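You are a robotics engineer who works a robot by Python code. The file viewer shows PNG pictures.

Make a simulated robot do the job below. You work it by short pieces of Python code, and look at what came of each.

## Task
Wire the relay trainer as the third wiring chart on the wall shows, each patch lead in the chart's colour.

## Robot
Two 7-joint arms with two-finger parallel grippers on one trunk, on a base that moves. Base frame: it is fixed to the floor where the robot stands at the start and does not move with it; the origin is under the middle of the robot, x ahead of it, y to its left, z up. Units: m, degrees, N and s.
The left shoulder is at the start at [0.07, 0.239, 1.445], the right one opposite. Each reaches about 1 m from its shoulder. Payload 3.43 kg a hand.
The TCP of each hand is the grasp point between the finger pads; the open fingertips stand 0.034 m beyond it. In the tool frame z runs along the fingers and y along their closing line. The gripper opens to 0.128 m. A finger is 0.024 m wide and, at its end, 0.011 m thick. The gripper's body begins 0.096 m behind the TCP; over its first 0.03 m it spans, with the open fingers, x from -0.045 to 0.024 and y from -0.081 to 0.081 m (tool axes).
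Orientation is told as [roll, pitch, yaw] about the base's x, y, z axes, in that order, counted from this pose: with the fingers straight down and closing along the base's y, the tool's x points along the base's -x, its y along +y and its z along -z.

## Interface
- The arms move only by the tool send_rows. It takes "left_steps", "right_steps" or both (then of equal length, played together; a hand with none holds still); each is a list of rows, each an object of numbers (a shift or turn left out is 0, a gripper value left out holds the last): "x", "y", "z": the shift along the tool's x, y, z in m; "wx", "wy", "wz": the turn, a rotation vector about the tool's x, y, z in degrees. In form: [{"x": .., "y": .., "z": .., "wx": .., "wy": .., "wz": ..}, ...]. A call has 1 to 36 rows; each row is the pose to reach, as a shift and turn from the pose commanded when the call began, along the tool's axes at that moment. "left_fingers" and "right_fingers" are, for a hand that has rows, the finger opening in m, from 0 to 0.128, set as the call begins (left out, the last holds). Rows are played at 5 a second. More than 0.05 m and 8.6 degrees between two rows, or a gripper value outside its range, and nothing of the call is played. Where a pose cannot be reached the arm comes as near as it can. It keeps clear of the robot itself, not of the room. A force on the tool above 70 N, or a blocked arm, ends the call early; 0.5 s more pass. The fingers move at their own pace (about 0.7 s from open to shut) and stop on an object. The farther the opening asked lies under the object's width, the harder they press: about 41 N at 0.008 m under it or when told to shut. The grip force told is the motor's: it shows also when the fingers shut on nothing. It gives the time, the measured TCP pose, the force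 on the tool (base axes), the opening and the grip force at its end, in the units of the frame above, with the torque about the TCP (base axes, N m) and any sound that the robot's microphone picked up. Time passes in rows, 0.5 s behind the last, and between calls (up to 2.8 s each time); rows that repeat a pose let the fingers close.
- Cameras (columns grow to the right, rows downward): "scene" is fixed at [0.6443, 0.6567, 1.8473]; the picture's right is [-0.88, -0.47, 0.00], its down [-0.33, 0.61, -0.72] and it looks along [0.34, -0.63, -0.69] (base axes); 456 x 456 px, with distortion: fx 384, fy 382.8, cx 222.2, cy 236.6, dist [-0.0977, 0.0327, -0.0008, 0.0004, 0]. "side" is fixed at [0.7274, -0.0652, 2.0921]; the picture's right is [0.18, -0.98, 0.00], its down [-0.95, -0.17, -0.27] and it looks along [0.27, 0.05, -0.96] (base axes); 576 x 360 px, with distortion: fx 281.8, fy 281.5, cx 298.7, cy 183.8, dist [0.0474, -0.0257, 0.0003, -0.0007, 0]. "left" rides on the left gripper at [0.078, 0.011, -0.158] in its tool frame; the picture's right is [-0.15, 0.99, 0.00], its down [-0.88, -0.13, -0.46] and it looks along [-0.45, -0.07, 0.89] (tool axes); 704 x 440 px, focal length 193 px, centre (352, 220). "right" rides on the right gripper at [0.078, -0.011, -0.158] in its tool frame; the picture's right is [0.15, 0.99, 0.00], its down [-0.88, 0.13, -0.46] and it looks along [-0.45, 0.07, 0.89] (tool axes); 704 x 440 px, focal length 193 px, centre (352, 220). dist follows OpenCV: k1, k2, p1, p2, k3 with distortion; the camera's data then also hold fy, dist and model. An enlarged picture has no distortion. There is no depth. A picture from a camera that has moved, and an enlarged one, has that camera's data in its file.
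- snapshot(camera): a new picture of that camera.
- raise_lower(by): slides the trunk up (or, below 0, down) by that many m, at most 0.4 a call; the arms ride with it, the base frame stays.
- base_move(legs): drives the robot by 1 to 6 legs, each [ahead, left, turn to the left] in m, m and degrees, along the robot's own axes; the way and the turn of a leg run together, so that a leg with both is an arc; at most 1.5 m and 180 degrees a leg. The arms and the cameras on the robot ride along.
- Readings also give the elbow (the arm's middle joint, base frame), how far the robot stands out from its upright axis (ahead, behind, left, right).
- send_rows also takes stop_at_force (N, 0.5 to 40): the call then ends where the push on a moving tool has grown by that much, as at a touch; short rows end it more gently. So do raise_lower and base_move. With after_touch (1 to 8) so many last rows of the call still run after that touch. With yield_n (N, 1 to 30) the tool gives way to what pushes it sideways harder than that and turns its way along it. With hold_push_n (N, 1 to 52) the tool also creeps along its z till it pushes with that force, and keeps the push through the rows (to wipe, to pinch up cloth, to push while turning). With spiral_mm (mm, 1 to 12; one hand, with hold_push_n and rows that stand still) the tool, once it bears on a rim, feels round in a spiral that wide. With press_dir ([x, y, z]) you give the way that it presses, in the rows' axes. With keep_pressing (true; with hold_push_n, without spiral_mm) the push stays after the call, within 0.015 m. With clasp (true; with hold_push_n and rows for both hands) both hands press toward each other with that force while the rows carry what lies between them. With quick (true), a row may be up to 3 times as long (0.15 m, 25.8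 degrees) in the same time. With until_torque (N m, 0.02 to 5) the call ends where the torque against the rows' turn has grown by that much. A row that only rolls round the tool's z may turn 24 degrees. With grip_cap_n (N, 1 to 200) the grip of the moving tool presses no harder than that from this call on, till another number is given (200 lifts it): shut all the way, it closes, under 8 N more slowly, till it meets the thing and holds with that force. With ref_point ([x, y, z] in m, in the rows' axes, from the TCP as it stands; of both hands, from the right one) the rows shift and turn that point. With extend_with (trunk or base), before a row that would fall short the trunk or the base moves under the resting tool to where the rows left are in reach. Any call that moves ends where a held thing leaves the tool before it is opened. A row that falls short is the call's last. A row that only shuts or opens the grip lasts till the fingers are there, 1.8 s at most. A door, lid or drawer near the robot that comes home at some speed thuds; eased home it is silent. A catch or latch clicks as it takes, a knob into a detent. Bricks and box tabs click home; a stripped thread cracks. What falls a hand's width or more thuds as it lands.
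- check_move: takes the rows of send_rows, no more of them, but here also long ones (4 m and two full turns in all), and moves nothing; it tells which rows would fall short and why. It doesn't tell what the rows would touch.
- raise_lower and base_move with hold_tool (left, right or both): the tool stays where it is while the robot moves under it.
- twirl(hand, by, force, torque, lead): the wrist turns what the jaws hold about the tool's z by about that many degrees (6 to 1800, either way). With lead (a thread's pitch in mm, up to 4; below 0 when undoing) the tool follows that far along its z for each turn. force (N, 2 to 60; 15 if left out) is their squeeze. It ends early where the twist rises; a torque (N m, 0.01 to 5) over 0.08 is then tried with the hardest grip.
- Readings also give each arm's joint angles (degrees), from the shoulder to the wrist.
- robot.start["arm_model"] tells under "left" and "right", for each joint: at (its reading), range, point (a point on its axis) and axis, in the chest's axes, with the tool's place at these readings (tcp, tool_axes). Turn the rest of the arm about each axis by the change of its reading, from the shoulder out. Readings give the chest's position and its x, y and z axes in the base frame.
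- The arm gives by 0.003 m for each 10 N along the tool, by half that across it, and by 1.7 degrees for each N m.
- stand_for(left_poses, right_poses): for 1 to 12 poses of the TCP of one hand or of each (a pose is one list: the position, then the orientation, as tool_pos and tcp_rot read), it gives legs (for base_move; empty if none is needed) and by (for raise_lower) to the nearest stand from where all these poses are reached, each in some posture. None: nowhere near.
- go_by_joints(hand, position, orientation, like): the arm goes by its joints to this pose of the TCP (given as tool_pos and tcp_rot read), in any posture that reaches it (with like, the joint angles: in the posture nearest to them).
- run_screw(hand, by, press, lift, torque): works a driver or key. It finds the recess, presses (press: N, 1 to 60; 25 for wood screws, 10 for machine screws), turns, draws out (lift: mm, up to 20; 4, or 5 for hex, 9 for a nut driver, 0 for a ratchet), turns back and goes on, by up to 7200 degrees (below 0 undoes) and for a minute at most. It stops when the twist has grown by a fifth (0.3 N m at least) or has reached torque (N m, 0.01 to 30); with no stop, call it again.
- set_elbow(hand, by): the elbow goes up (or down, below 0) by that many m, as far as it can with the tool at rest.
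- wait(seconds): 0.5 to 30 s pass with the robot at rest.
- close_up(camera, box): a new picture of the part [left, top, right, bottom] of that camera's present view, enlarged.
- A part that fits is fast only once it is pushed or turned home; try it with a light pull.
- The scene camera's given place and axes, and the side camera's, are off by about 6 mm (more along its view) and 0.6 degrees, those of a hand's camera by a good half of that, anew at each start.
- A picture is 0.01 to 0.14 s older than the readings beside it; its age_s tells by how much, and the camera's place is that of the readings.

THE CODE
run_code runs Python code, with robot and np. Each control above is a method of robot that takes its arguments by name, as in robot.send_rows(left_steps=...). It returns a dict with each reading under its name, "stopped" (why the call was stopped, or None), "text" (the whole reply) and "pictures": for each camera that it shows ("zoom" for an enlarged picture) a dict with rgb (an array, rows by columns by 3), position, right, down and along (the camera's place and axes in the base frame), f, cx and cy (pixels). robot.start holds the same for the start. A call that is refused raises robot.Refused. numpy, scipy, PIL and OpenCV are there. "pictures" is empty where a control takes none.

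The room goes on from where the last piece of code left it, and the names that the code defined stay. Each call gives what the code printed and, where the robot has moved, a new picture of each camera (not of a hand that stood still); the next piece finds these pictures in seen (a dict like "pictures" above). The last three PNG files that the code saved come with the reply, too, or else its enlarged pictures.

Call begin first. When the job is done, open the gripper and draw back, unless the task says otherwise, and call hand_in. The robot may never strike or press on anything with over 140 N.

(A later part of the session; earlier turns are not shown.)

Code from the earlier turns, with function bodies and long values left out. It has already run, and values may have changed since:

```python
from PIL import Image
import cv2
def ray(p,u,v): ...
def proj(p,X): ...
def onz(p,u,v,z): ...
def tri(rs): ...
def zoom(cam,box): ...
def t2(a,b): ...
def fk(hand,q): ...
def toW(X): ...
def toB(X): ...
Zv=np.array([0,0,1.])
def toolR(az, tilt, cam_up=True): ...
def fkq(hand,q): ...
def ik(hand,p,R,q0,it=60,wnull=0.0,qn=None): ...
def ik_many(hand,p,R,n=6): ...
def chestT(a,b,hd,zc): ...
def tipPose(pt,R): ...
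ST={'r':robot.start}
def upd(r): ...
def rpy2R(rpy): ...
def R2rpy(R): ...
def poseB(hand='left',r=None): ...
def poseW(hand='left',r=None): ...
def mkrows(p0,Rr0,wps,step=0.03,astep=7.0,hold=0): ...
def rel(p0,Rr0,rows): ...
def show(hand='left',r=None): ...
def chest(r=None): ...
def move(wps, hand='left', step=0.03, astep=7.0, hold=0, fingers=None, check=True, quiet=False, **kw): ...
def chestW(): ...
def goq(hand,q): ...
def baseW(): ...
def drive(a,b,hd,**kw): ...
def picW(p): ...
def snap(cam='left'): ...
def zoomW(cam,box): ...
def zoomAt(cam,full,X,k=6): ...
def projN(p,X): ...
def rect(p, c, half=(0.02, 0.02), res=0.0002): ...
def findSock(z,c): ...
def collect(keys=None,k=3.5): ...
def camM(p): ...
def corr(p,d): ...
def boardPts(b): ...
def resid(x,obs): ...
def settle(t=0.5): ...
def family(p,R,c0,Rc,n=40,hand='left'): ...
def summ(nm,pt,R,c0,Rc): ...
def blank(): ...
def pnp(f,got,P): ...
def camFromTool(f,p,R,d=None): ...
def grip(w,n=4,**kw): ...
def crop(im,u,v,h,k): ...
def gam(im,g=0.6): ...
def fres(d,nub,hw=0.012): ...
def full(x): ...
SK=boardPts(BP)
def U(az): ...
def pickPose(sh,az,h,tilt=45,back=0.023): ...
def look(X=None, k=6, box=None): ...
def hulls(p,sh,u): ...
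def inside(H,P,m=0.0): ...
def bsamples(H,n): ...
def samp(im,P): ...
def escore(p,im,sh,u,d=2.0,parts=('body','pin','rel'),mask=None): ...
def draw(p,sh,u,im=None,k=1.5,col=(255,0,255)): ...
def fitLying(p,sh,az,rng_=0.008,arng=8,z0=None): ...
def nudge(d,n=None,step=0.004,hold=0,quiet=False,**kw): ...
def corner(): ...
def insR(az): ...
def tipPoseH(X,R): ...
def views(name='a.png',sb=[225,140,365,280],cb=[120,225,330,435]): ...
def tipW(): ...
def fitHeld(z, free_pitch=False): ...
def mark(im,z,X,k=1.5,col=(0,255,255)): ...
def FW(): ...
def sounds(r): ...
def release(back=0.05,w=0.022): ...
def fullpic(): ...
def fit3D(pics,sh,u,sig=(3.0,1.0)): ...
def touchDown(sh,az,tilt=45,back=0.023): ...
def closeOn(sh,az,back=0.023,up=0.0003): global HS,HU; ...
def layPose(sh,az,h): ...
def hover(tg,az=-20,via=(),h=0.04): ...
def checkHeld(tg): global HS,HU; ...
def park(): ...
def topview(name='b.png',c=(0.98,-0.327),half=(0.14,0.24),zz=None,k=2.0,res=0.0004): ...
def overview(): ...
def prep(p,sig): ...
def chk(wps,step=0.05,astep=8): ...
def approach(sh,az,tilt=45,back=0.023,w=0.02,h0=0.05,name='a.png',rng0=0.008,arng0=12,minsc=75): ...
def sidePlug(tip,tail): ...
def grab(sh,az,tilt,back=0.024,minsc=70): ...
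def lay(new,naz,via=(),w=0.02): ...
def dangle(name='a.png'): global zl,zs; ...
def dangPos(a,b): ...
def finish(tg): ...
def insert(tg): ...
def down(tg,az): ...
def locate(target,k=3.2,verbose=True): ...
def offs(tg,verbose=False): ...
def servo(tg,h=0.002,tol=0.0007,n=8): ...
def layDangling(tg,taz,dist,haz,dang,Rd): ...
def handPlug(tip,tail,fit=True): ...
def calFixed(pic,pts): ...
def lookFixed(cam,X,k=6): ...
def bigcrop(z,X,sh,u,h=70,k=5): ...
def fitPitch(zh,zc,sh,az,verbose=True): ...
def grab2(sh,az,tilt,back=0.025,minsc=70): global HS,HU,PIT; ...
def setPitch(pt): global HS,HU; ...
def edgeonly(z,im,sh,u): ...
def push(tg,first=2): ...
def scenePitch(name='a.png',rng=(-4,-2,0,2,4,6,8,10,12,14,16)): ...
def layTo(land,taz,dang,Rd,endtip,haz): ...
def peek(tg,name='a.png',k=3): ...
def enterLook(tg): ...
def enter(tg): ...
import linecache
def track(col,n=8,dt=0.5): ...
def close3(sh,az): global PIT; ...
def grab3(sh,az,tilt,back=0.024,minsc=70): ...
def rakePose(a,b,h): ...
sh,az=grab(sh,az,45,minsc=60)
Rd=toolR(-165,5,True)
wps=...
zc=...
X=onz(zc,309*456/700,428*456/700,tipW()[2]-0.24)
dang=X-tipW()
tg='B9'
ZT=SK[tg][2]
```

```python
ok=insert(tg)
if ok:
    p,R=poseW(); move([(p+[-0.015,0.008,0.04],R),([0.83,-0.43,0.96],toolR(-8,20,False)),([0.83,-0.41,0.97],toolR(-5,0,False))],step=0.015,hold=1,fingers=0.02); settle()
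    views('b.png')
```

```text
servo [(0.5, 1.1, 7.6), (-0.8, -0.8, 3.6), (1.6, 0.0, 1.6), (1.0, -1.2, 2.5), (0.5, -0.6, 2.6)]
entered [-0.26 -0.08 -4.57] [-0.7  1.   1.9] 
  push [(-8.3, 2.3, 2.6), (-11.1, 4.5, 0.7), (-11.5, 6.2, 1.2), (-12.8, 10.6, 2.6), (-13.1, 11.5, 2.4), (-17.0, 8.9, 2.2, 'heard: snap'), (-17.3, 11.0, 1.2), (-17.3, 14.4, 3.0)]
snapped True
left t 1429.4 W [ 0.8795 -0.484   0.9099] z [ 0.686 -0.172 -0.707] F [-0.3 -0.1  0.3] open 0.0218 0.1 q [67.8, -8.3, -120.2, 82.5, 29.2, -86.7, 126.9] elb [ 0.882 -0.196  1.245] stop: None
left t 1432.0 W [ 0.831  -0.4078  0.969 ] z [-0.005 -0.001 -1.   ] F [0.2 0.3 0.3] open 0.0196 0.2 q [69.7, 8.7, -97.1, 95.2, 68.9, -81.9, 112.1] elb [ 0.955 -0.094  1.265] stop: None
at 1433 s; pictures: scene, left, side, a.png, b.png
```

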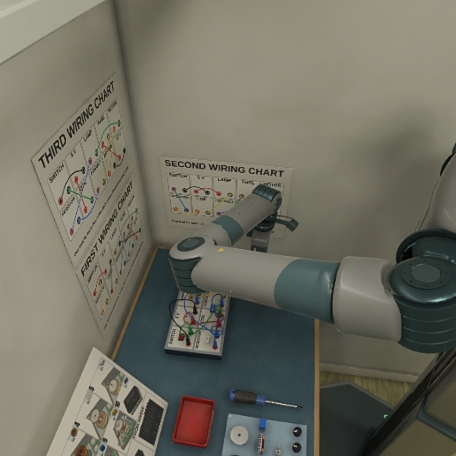

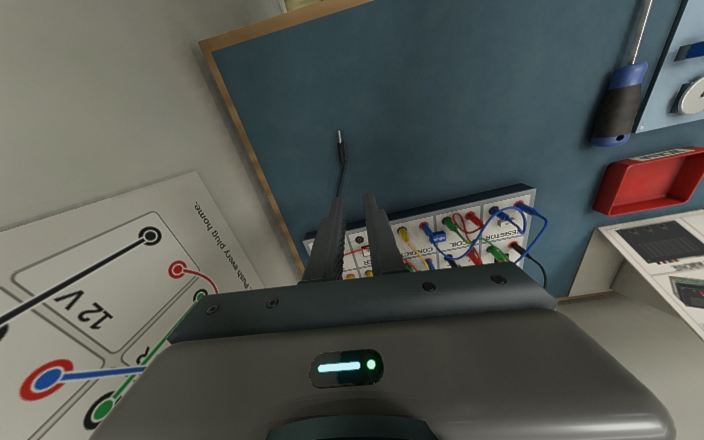

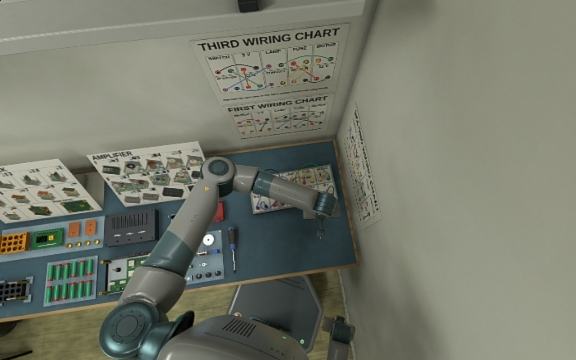

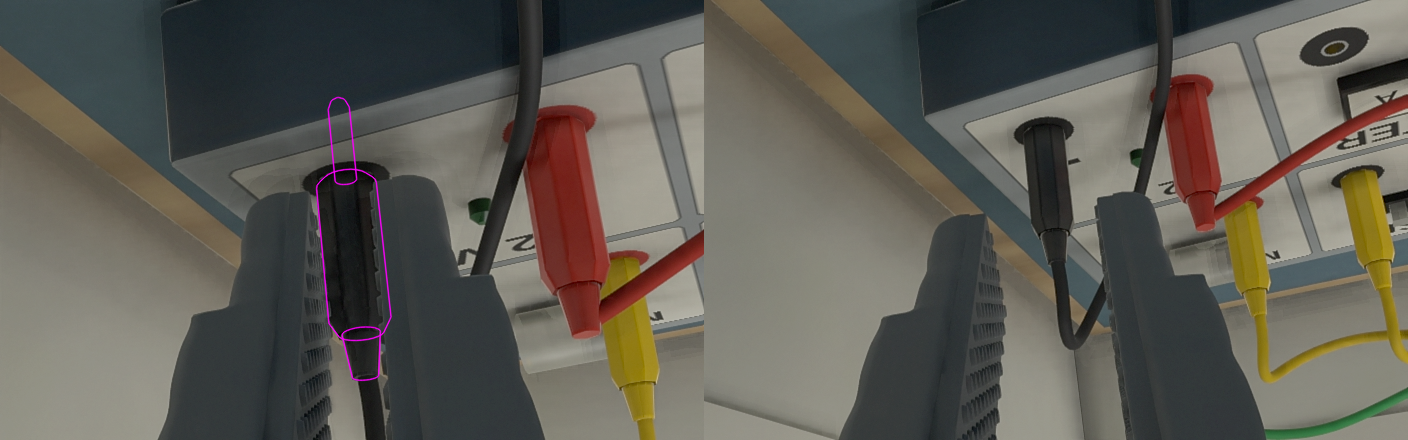

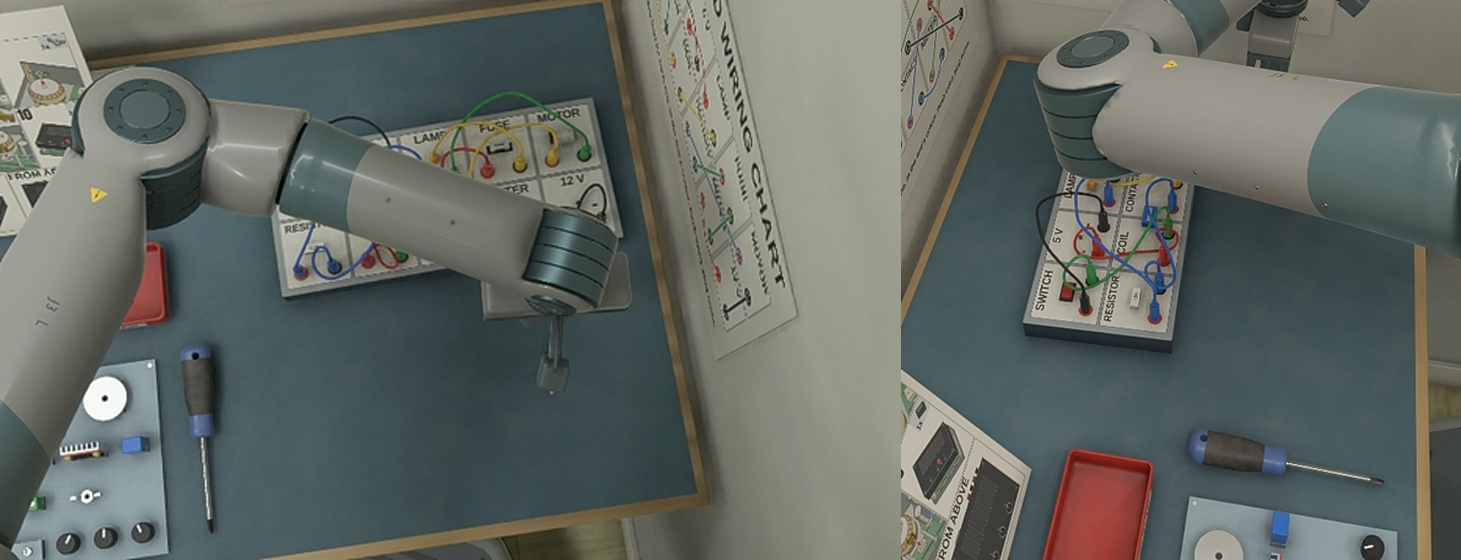

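```python
sh,az=handPlug((339,130),(343,164))
wps=[pickPose(sh,az,0.10,40,0.023)]
assert chk(wps+[pickPose(sh,az,0,40,0.023)])
print('wrist b',(pickPose(sh,az,0,40,0.023)[0]-pickPose(sh,az,0,40,0.023)[1][:,2]*0.31))
r=move(wps,hold=1,step=0.012,stop_at_force=8)
sh,az,sc=approach(sh,az,40,0.023,minsc=60)
```

```text
plug [ 0.7764 -0.4165  0.8049] 173.5 109
every row is in reach
wrist b [ 1.0098 -0.4431  1.0708]
left t 1434.7 W [ 0.8112 -0.4227  0.9351] z [-0.632  0.069 -0.772] F [-0.4 -0.9  0.4] open 0.0196 0.0 q [59.8, 4.4, -85.4, 62.0, 101.2, -86.4, 75.0] elb [ 0.914 -0.112  1.203] stop: None
left t 1437.2 W [ 0.8117 -0.4206  0.8831] z [-0.638  0.077 -0.766] F [0.1 0.5 0.9] open 0.0196 0.2 q [56.5, 1.1, -86.0, 52.4, 99.2, -85.6, 68.3] elb [ 0.891 -0.126  1.182] stop: None
fit [ 0.7763 -0.417   0.8049] 173.4 101
left t 1440.0 W [ 0.8111 -0.421   0.8459] z [-0.637  0.072 -0.767] F [ 0.1 -0.3  0.6] open 0.0196 0.1 q [54.4, -2.1, -87.5, 43.2, 99.3, -83.7, 61.6] elb [ 0.866 -0.144  1.174] stop: None
fit [ 0.7759 -0.4178  0.8049] 173.6 98
at 1440 s; pictures: scene, left, side, a.png
```

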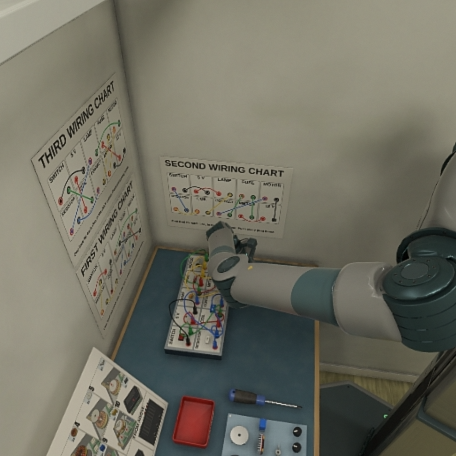

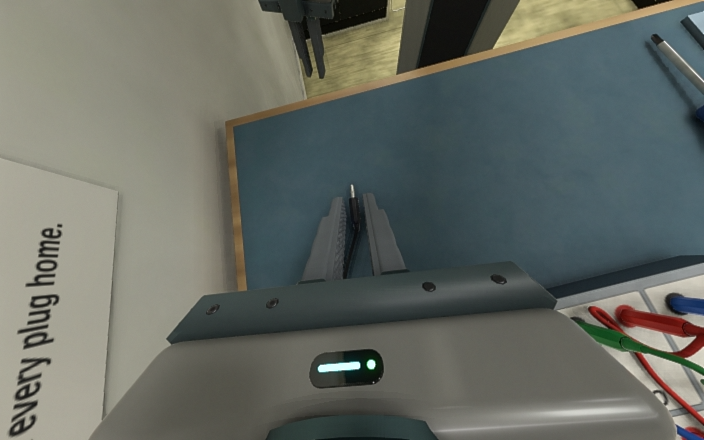

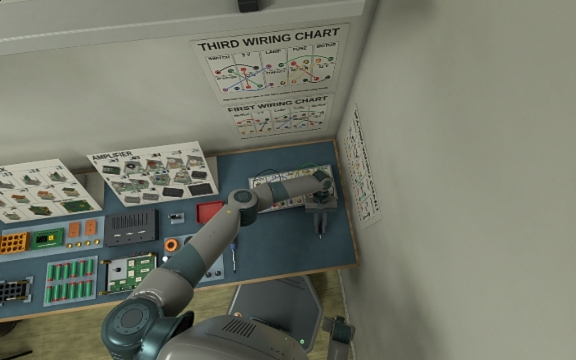

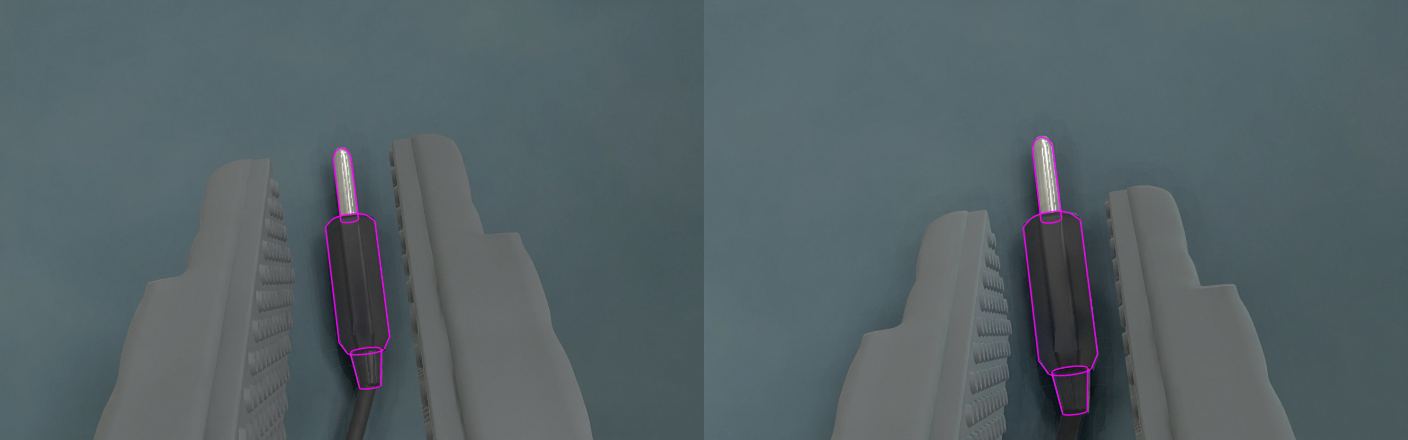

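```python
sh,az=grab3(sh,az,40,0.023,minsc=60)
nudge([0.006,0,0.05],step=0.01)
tg='B7'
wps=[tipPoseH([0.785,-0.425,0.93],toolR(176,20,True)),tipPoseH([0.83,-0.435,0.99],toolR(-3,0,False)),tipPoseH([0.89,-0.43,0.98],toolR(-3,28,False)),tipPoseH([0.935,-0.424,0.93],insR(-4))]
if chk(wps+[tipPoseH(SK[tg]+[0,0,-0.018],insR(-4))]):
    hover(tg,-4,via=wps,h=0.04); views('b.png')
```

```text
touch True corner h mm 0.7 behind 23.8 side -0.8 az 173.3 sc 91
closed 0.0098 40.9 HS [0.0081 0.     0.0463] HU [0.7672 0.     0.6414] sc 91.60751342773438
left t 1447.2 W [ 0.8154 -0.4182  0.8832] z [-0.643  0.072 -0.763] F [-0.5 -0.8  0. ] open 0.0098 40.8 q [56.3, 1.1, -85.5, 51.3, 99.3, -85.9, 67.1] elb [ 0.889 -0.127  1.187] stop: None
every row is in reach
left t 1452.1 W [ 0.9101 -0.4233  0.9298] z [ 0.765 -0.051 -0.641] F [-0.5 -0.9 -0.8] open 0.0098 41.1 q [70.9, -5.4, -123.9, 88.5, 32.1, -95.3, 138.1] elb [ 0.904 -0.181  1.266] stop: None
left t 1453.9 W [ 0.9091 -0.4215  0.8967] z [ 0.766 -0.061 -0.64 ] F [0.2 0.3 0.4] open 0.0098 40.5 q [67.4, -5.8, -125.4, 84.7, 29.0, -93.1, 138.3] elb [ 0.889 -0.176  1.243] stop: None
held fit [-0.18 -0.07  0.29] 33.0 opening 0.0098
rings ['B7'] rms px 0.0 tip err mm [-0.01  0.99 -0.21]
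tip - socket [-0.27 -0.13  9.13]
at 1454 s; pictures: scene, left, side, a.png, b.png
```

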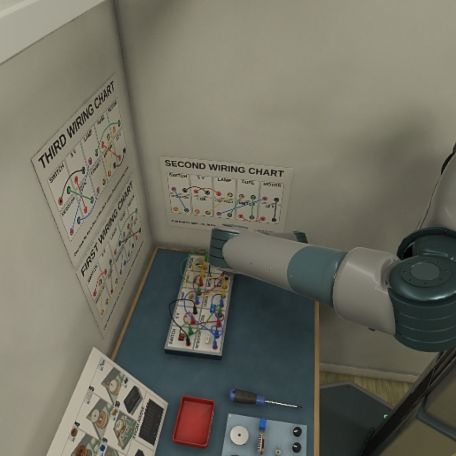

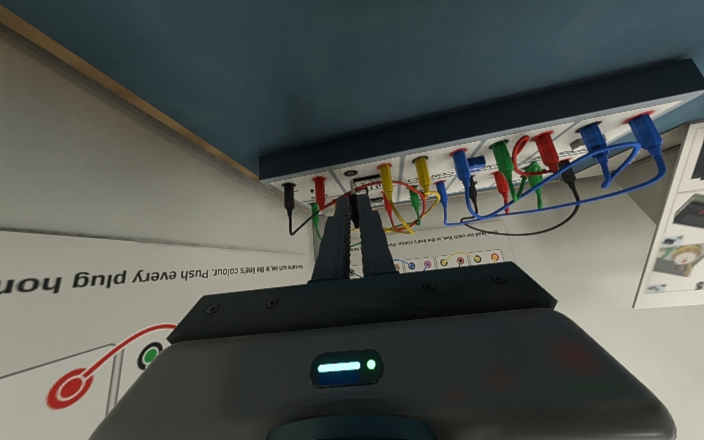

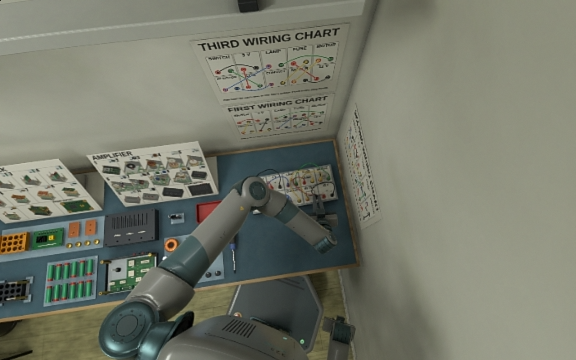

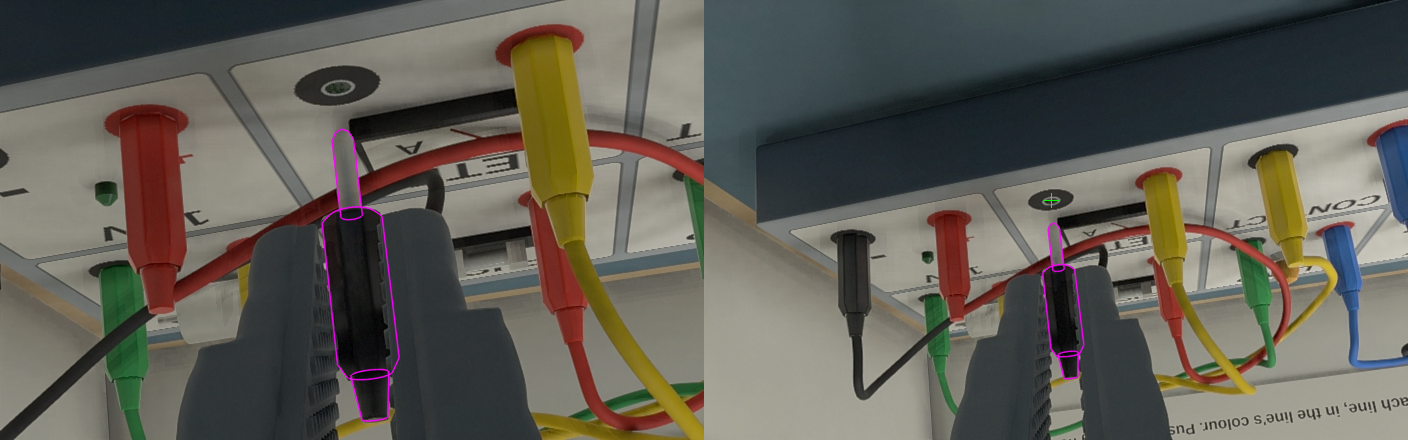

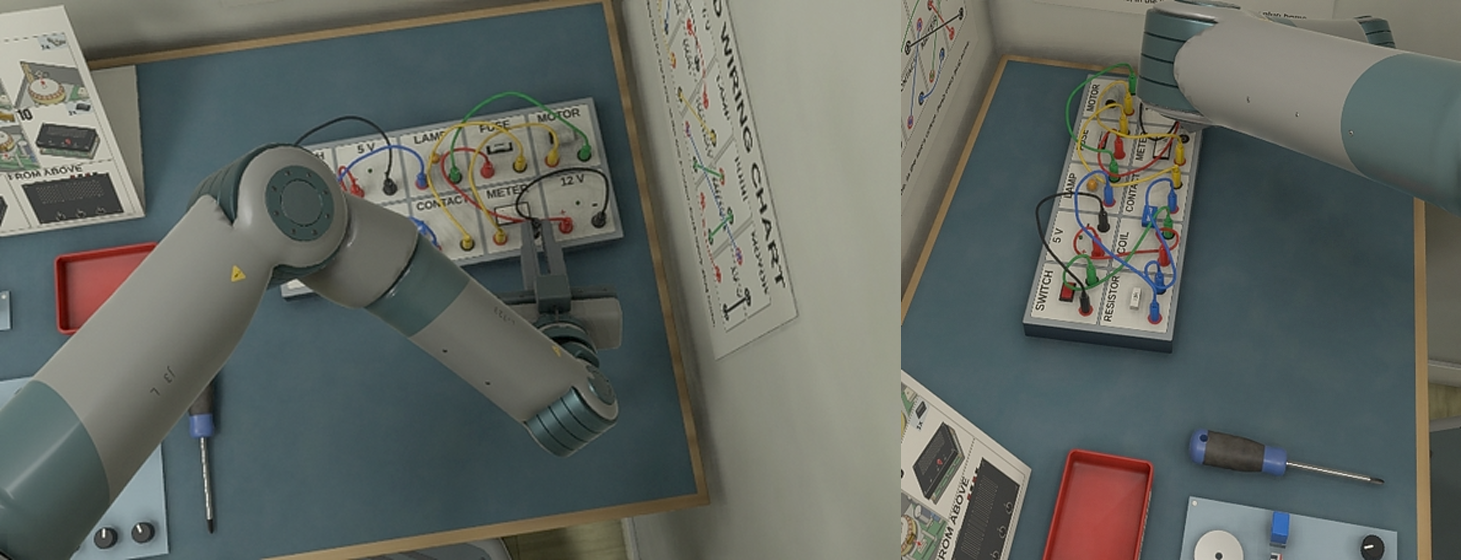

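```python
e=enterLook(tg)
```

```text
(no rings: arm reading only)
   (no rings: arm reading only)
   (no rings: arm reading only)
   (no rings: arm reading only)
   (no rings: arm reading only)
  servo [(-0.3, -0.1, 9.1), (1.1, -0.5, 2.9), (0.8, -0.8, 3.0), (0.7, -0.9, 3.0), (1.4, -1.2, 1.9), (-0.1, 0.1, 1.3)]
   (no rings: arm reading only)
entered [-0.02 -0.43 -4.89] [ 1.9 -1.4  1.7] 
   (no rings: arm reading only)
[  0.4495  -0.3242 -10.8918] [-0.2373 -1.6105  3.3   ]
at 1462 s; pictures: scene, left, side, a.png
```

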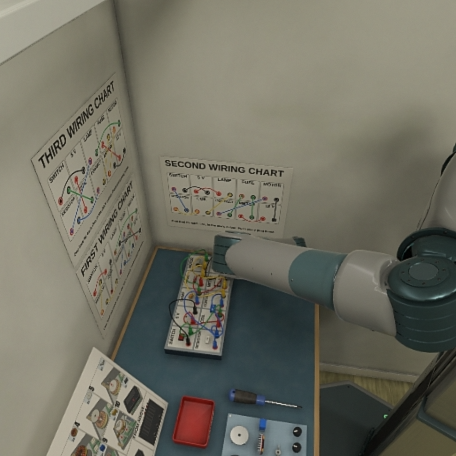

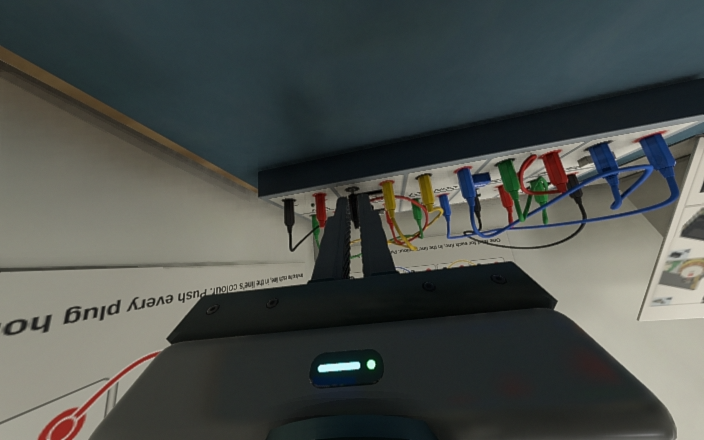

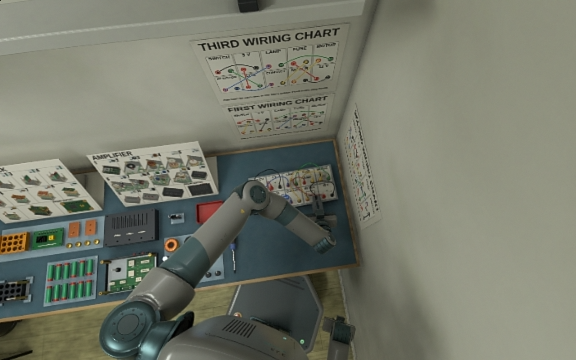

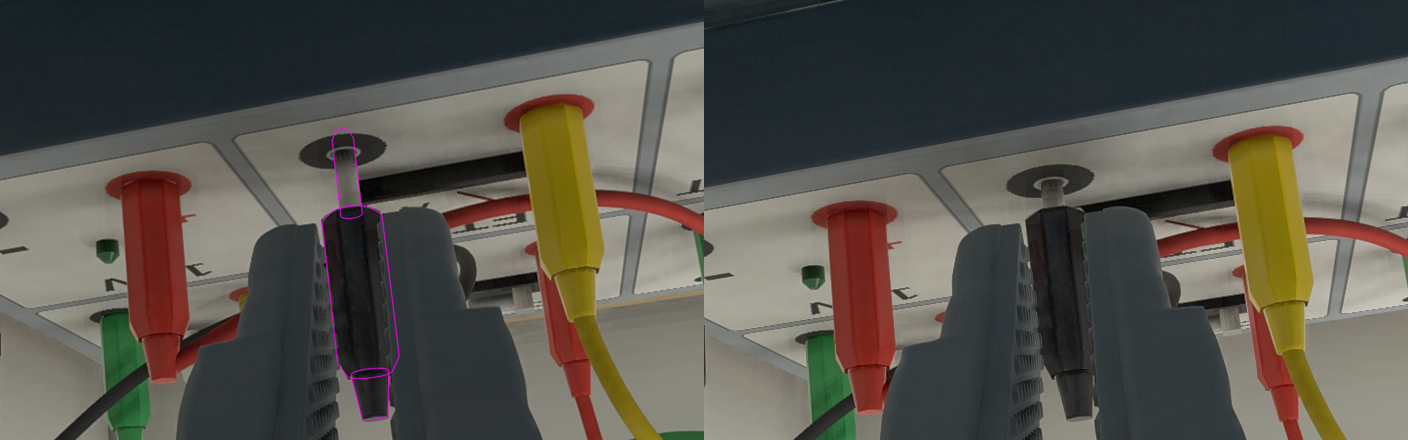

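```python
ok=push(tg,first=1); print(ok)
if ok: finish(tg)
```

```text
(no rings: arm reading only)
   (no rings: arm reading only)
   (no rings: arm reading only)
   (no rings: arm reading only)
   (no rings: arm reading only)
  push [(-11.6, 9.0, 0.6), (-13.2, 11.5, 0.5), (-17.3, 8.2, 0.6, 'heard: snap'), (-17.8, 10.7, 1.9), (-17.3, 15.1, 2.4)]
True
left t 1470.9 W [ 0.871  -0.4157  0.9074] z [ 0.766 -0.055 -0.64 ] F [-0.3  0.   0.1] open 0.0214 0.0 q [63.9, -5.5, -120.6, 88.8, 25.8, -100.7, 136.6] elb [ 0.882 -0.172  1.218] stop: None
at 1471 s; pictures: scene, left, side, a.png
```

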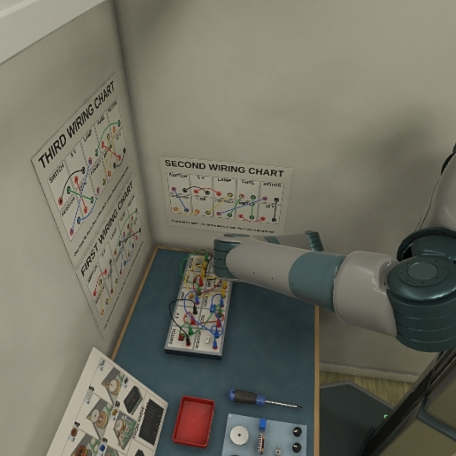

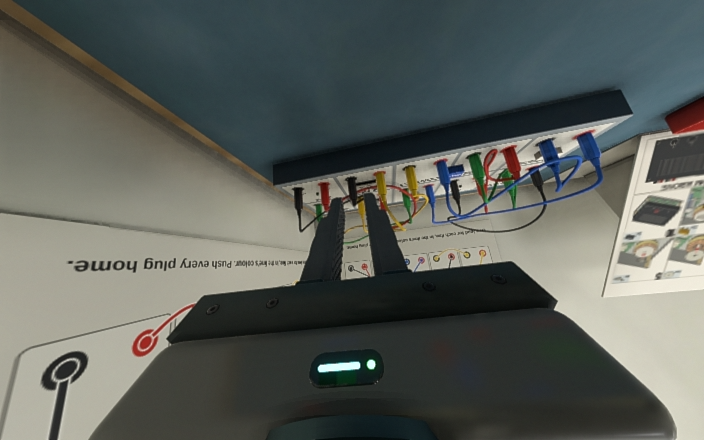

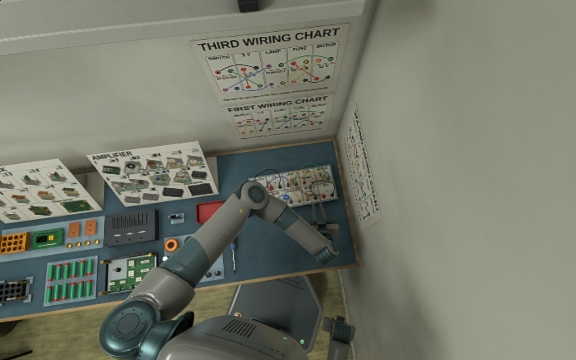

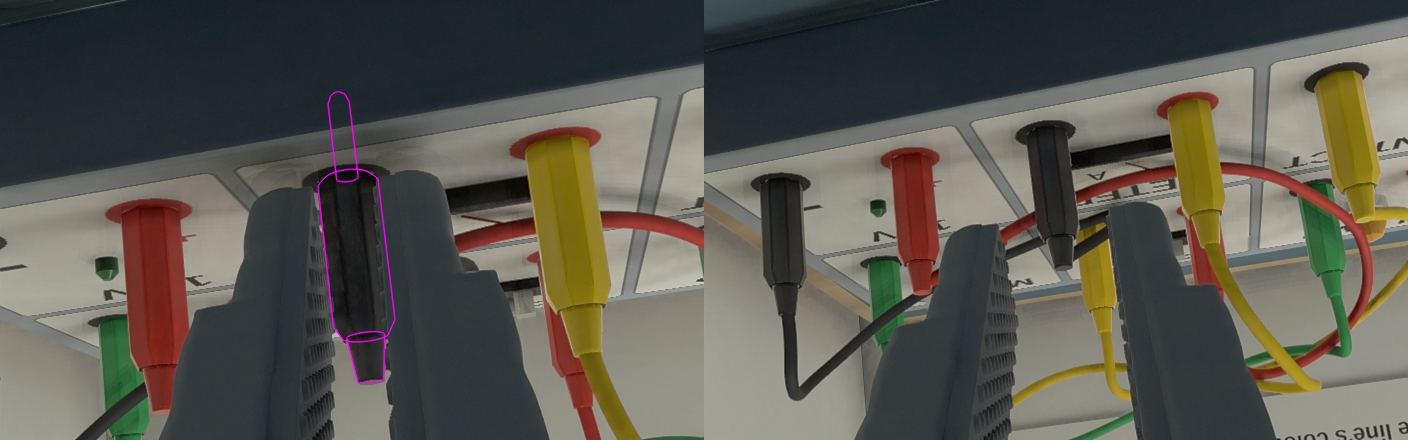

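```python
p,R=poseW()
move([(p+[-0.03,0.02,0.02],R),([0.83,-0.38,0.94],toolR(0,45,False))],step=0.015,hold=1)
grip(0.10,n=5)
def seatTiles(names):
    tiles=[]
    for s in names:
        z=look(SK[s]+[0,0,0.018],6); im=draw(z,SK[s],-Zv,k=2)
        raw=cv2.resize(gam(z['rgb'],0.7),None,fx=2,fy=2,interpolation=cv2.INTER_CUBIC)
        u,v=projN(z,np.array([SK[s]+[0,0,0.018]]))[0] if True else (0,0)
        u=int(np.clip(u*2,110,1408-110)); v=int(np.clip(v*2,220,880-220))
        t=np.ascontiguousarray(im[v-220:v+220,u-110:u+110][::-1,::-1]); cv2.putText(t,s,(5,22),0,0.7,(255,255,255),2)
        tiles.append(t)
    return np.hstack(tiles)
move([([0.87,-0.42,0.935],toolR(-5,45,False))],step=0.015,hold=1,stop_at_force=8); settle()
A=seatTiles(['B5','B6','B7','B8','B9']); B=seatTiles(['T5','T6','T7','T8','T9'])
Image.fromarray(np.vstack([B,A])).save('a.png')
z=look([0.98,-0.42,0.86],2.5); Image.fromarray(gam(z['rgb'],0.75)[::-1,::-1]).resize((1408,880)).save('b.png')
```

```text
left t 1472.3 W [ 0.8296 -0.3806  0.9391] z [ 0.706 -0.005 -0.708] F [-0.6 -0.4  0.2] open 0.0214 0.0 q [63.6, -2.6, -115.5, 100.5, 30.2, -109.2, 140.8] elb [ 0.894 -0.158  1.216] stop: None
left t 1476.5 W [ 0.8698 -0.4207  0.9352] z [ 0.707 -0.056 -0.705] F [ 0.9 -0.4 -0.4] open 0.0998 0.1 q [66.8, -3.4, -116.4, 93.3, 30.2, -99.9, 133.6] elb [ 0.902 -0.167  1.239] stop: None
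at 1477 s; pictures: scene, left, side, a.png, b.png
```

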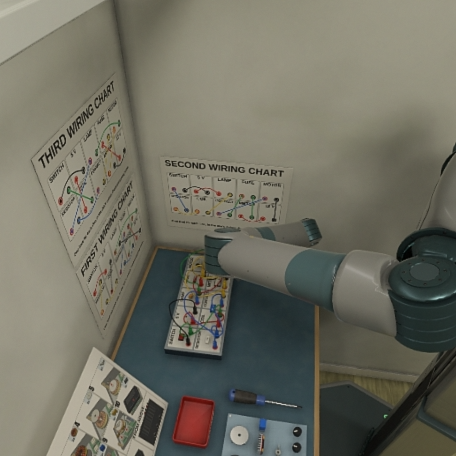

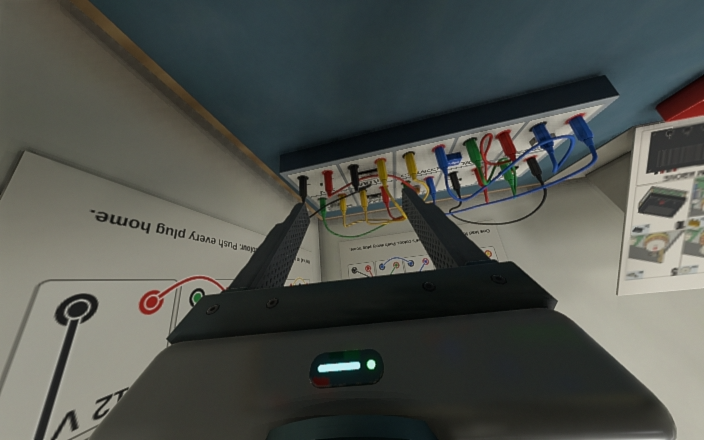

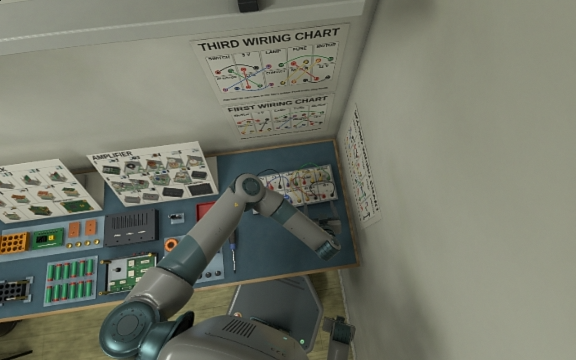

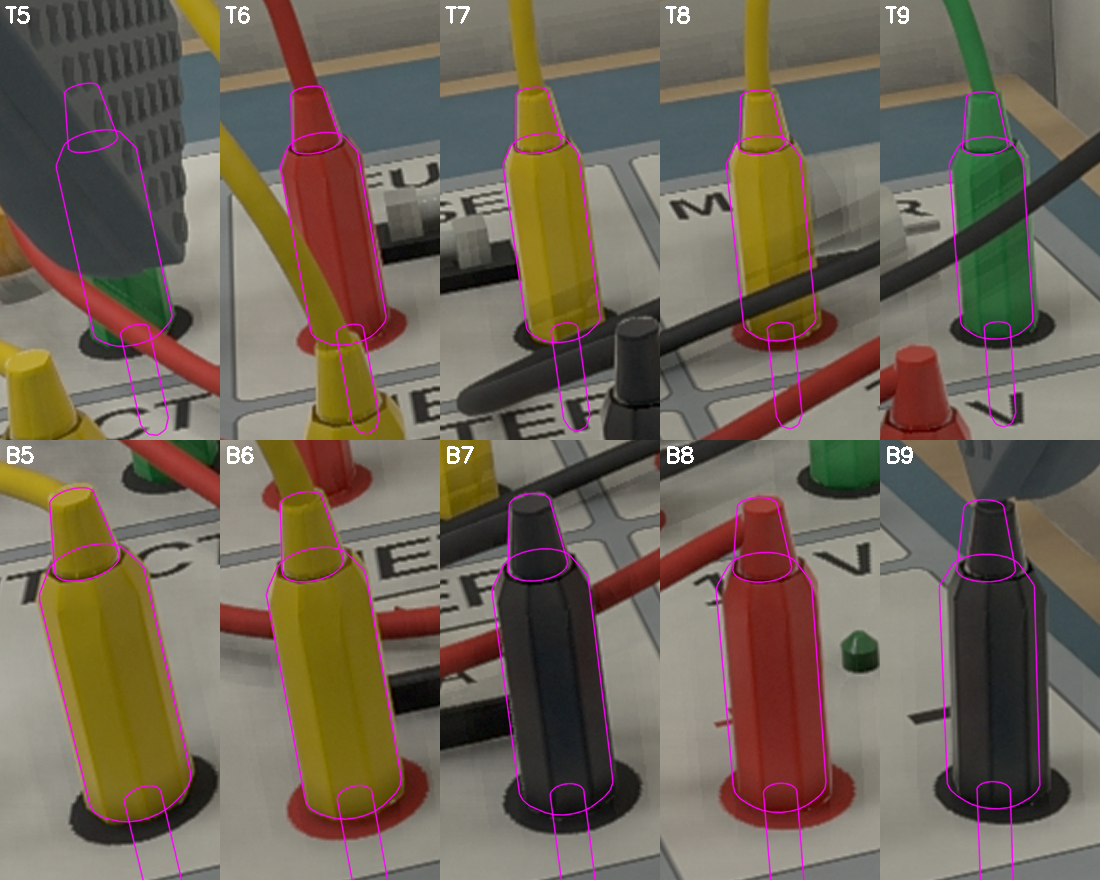

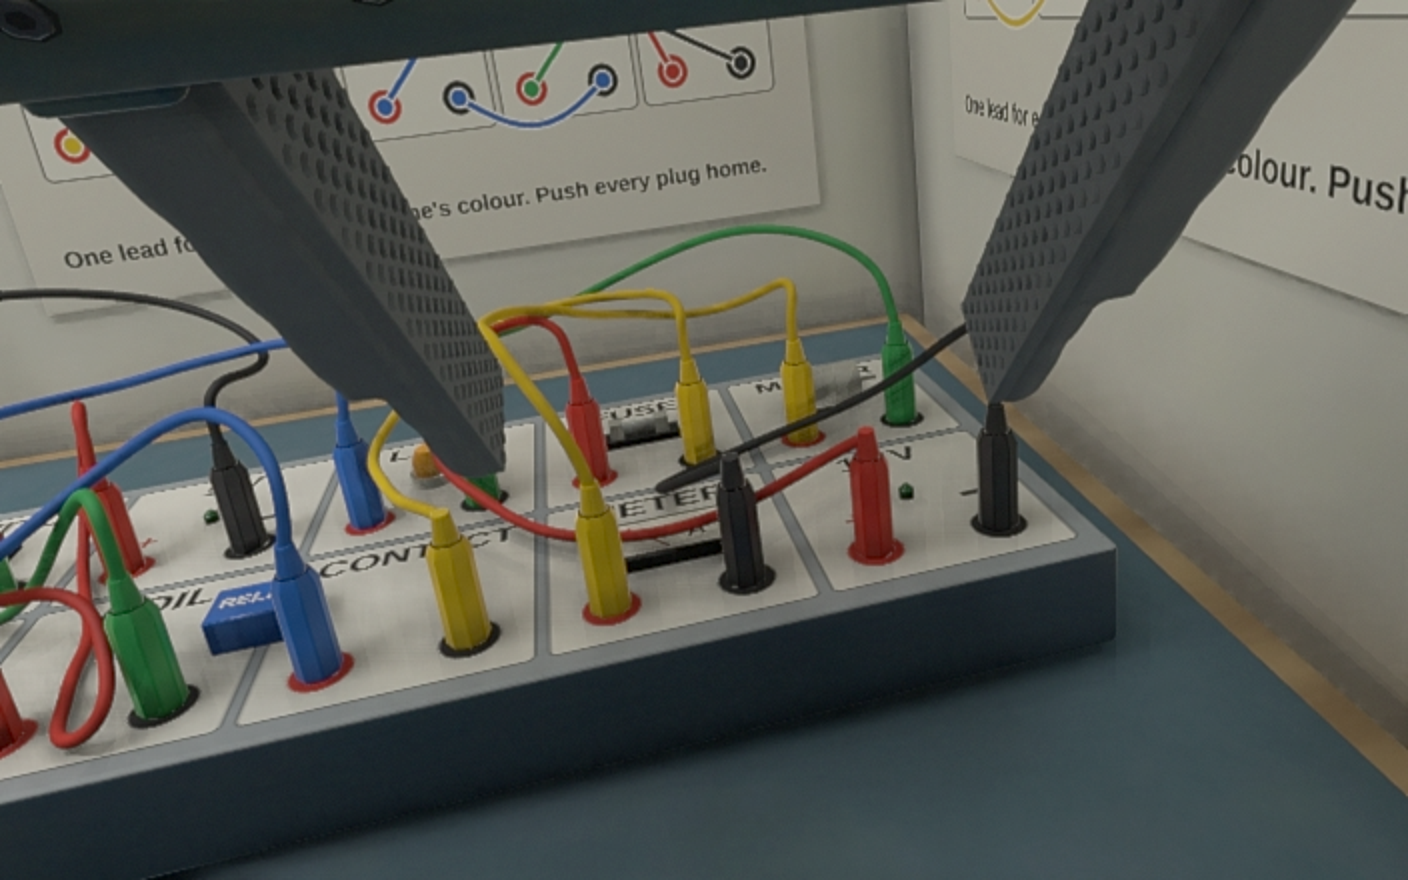

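```python
move([([0.85,-0.33,0.97],toolR(0,42,False))],step=0.015,hold=1,stop_at_force=8); settle()
T5=seatTiles(['T5'])
move([([0.86,-0.24,0.975],toolR(3,40,False))],step=0.015,hold=1,stop_at_force=8); settle()
A=seatTiles(['B0','B1','B2','B3','B4','B5']); B=np.hstack([seatTiles(['T0','T1','T2','T3','T4']),T5])
Image.fromarray(np.vstack([B,A])).save('a.png')
move([([0.90,-0.30,1.03],toolR(0,25,False)),([1.04,-0.33,1.05],toolR(0,10,False))],step=0.02,hold=1,fingers=0.128); settle()
z=look([0.99,-0.327,0.85],1.9); Image.fromarray(gam(z['rgb'],0.8)[::-1,::-1]).resize((1408,880),Image.BICUBIC).save('b.png')
```

```text
left t 1481.6 W [ 0.8502 -0.3284  0.9679] z [ 0.673 -0.008 -0.74 ] F [ 0.5 -0.1  0.4] open 0.0998 0.1 q [67.2, 5.3, -114.7, 112.1, 32.2, -110.0, 142.1] elb [ 0.935 -0.112  1.243] stop: None
left t 1486.3 W [ 0.8624 -0.2424  0.9767] z [ 0.635  0.042 -0.772] F [ 0.4 -0.  -0.6] open 0.0998 0.0 q [67.3, 15.4, -115.2, 124.0, 32.6, -112.5, 145.7] elb [ 0.963 -0.044  1.245] stop: None
left t 1490.6 W [ 1.0385 -0.3307  1.0503] z [ 0.177 -0.005 -0.984] F [ 0.1  0.6 -0.5] open 0.1277 0.0 q [78.6, 24.1, -94.2, 91.8, 68.8, -82.6, 98.1] elb [1.003 0.005 1.341] stop: None
at 1491 s; pictures: scene, left, side, a.png, b.png
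```

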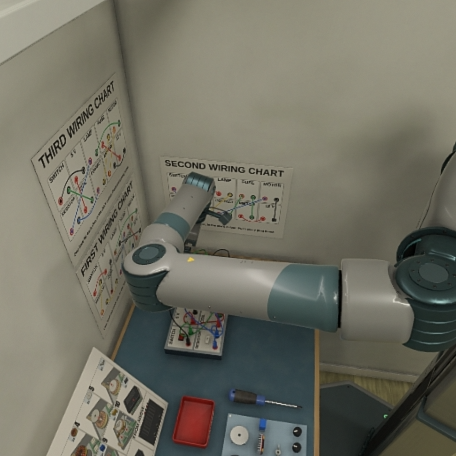

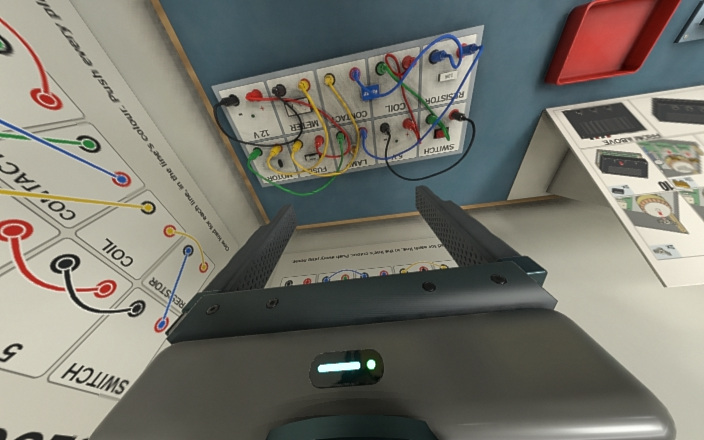

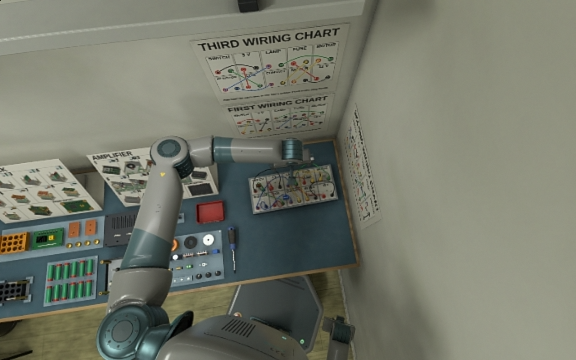

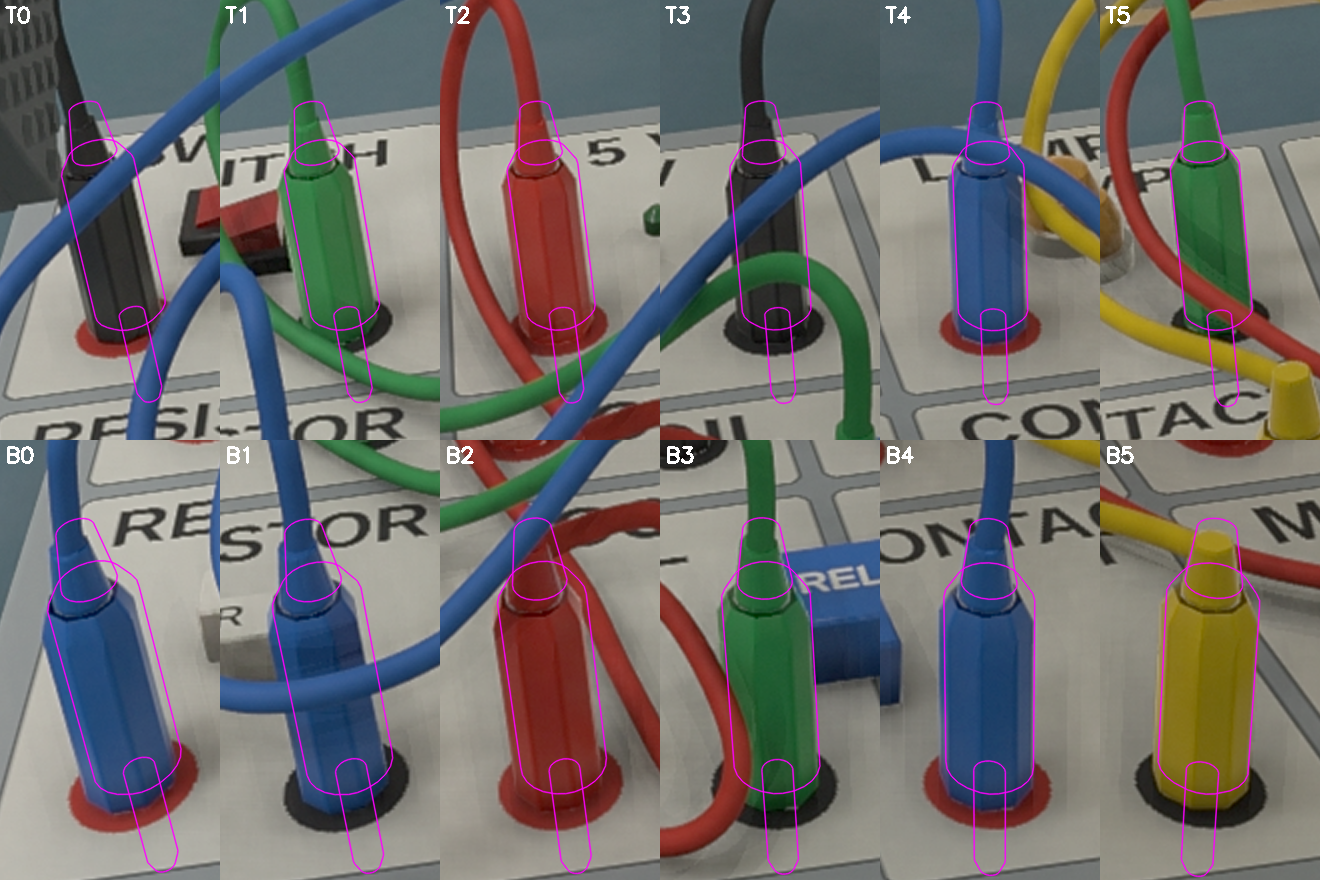

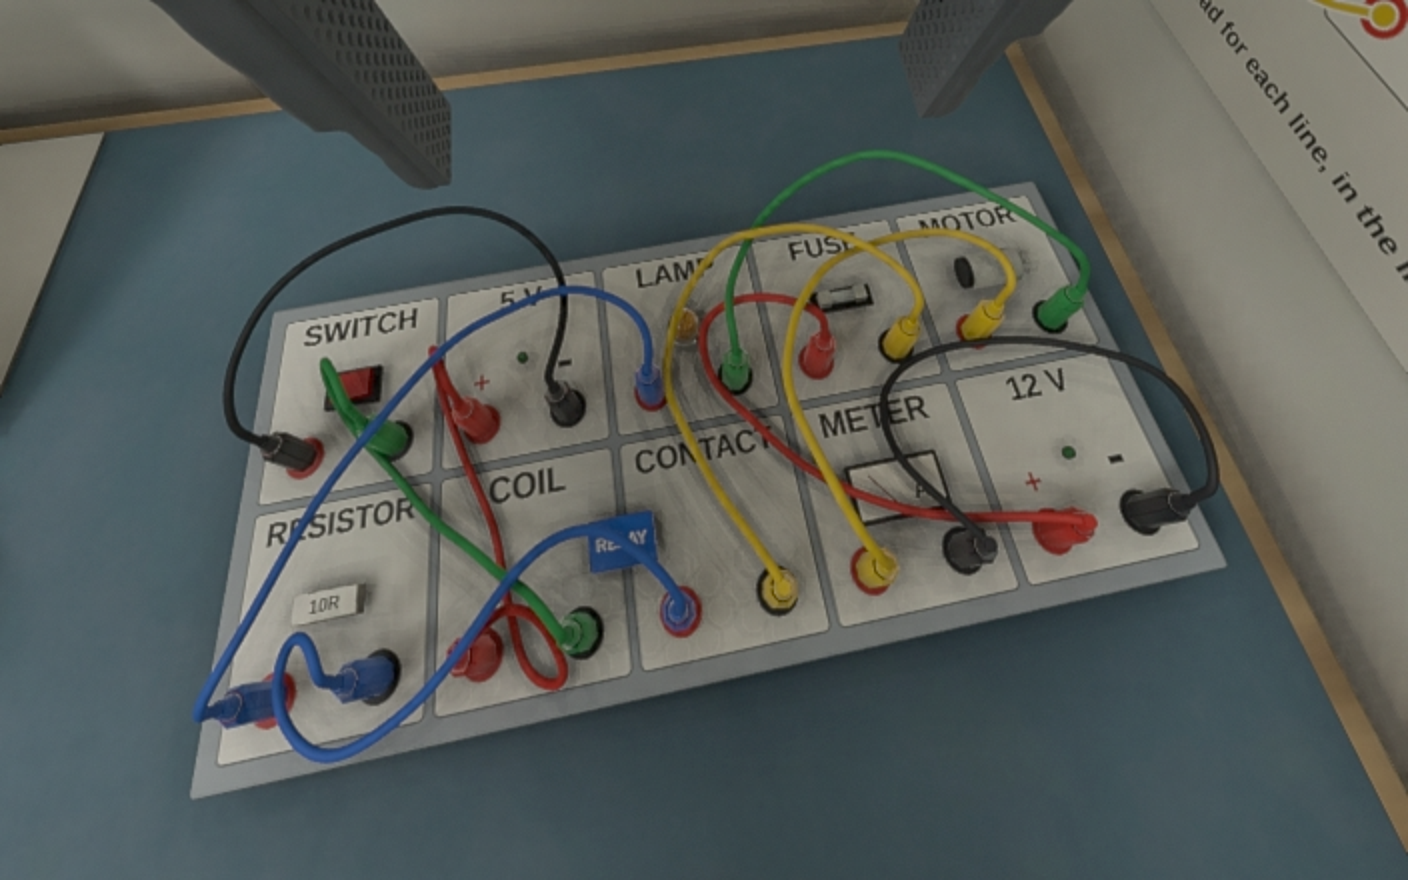

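```python
wps=[([0.92,-0.31,1.12],toolR(0,5,False)),([0.78,-0.29,1.17],toolR(0,0,False))]
if chk(wps): move(wps,step=0.025,hold=1,fingers=0.128)
a0,b0,h0=baseW(); r=drive(a0-0.12,b0+0.05,h0)
print('right opening',ST['r']['right_opening'],poseW('right')[0])
r=upd(robot.send_rows(right_steps=[{}]*5,right_fingers=0.128)); print(r['stopped'],r['right_opening'],r['left_opening'],r['right_contact_force'],r['left_contact_force'])
settle(3)
now=robot.snapshot(camera='side')['pictures']['side']['rgb']; st=robot.start['pictures']['side']['rgb']
Image.fromarray(np.vstack([cv2.resize(x[120:330,0:400],None,fx=3,fy=3,interpolation=cv2.INTER_CUBIC) for x in (st,now)])).save('a.png')
views('b.png')
```

```text
every row is in reach
left t 1493.9 W [ 0.7826 -0.2886  1.1721] z [ 0.003  0.003 -1.   ] F [ 0.9 -1.1  0.1] open 0.1277 0.1 q [84.7, 19.3, -86.4, 128.3, 86.9, -94.7, 136.5] elb [ 1.001 -0.033  1.382] stop: None
base [  0.288  -0.066 -27.4  ] None
right opening 0.0199 [ 0.2694 -0.3838  0.6778]
None 0.1278 0.1277 [-0.1, -0.2, 0.3] [0.7, -0.1, 0.2]
at 1501 s; pictures: scene, right, left, side, a.png, b.png
```

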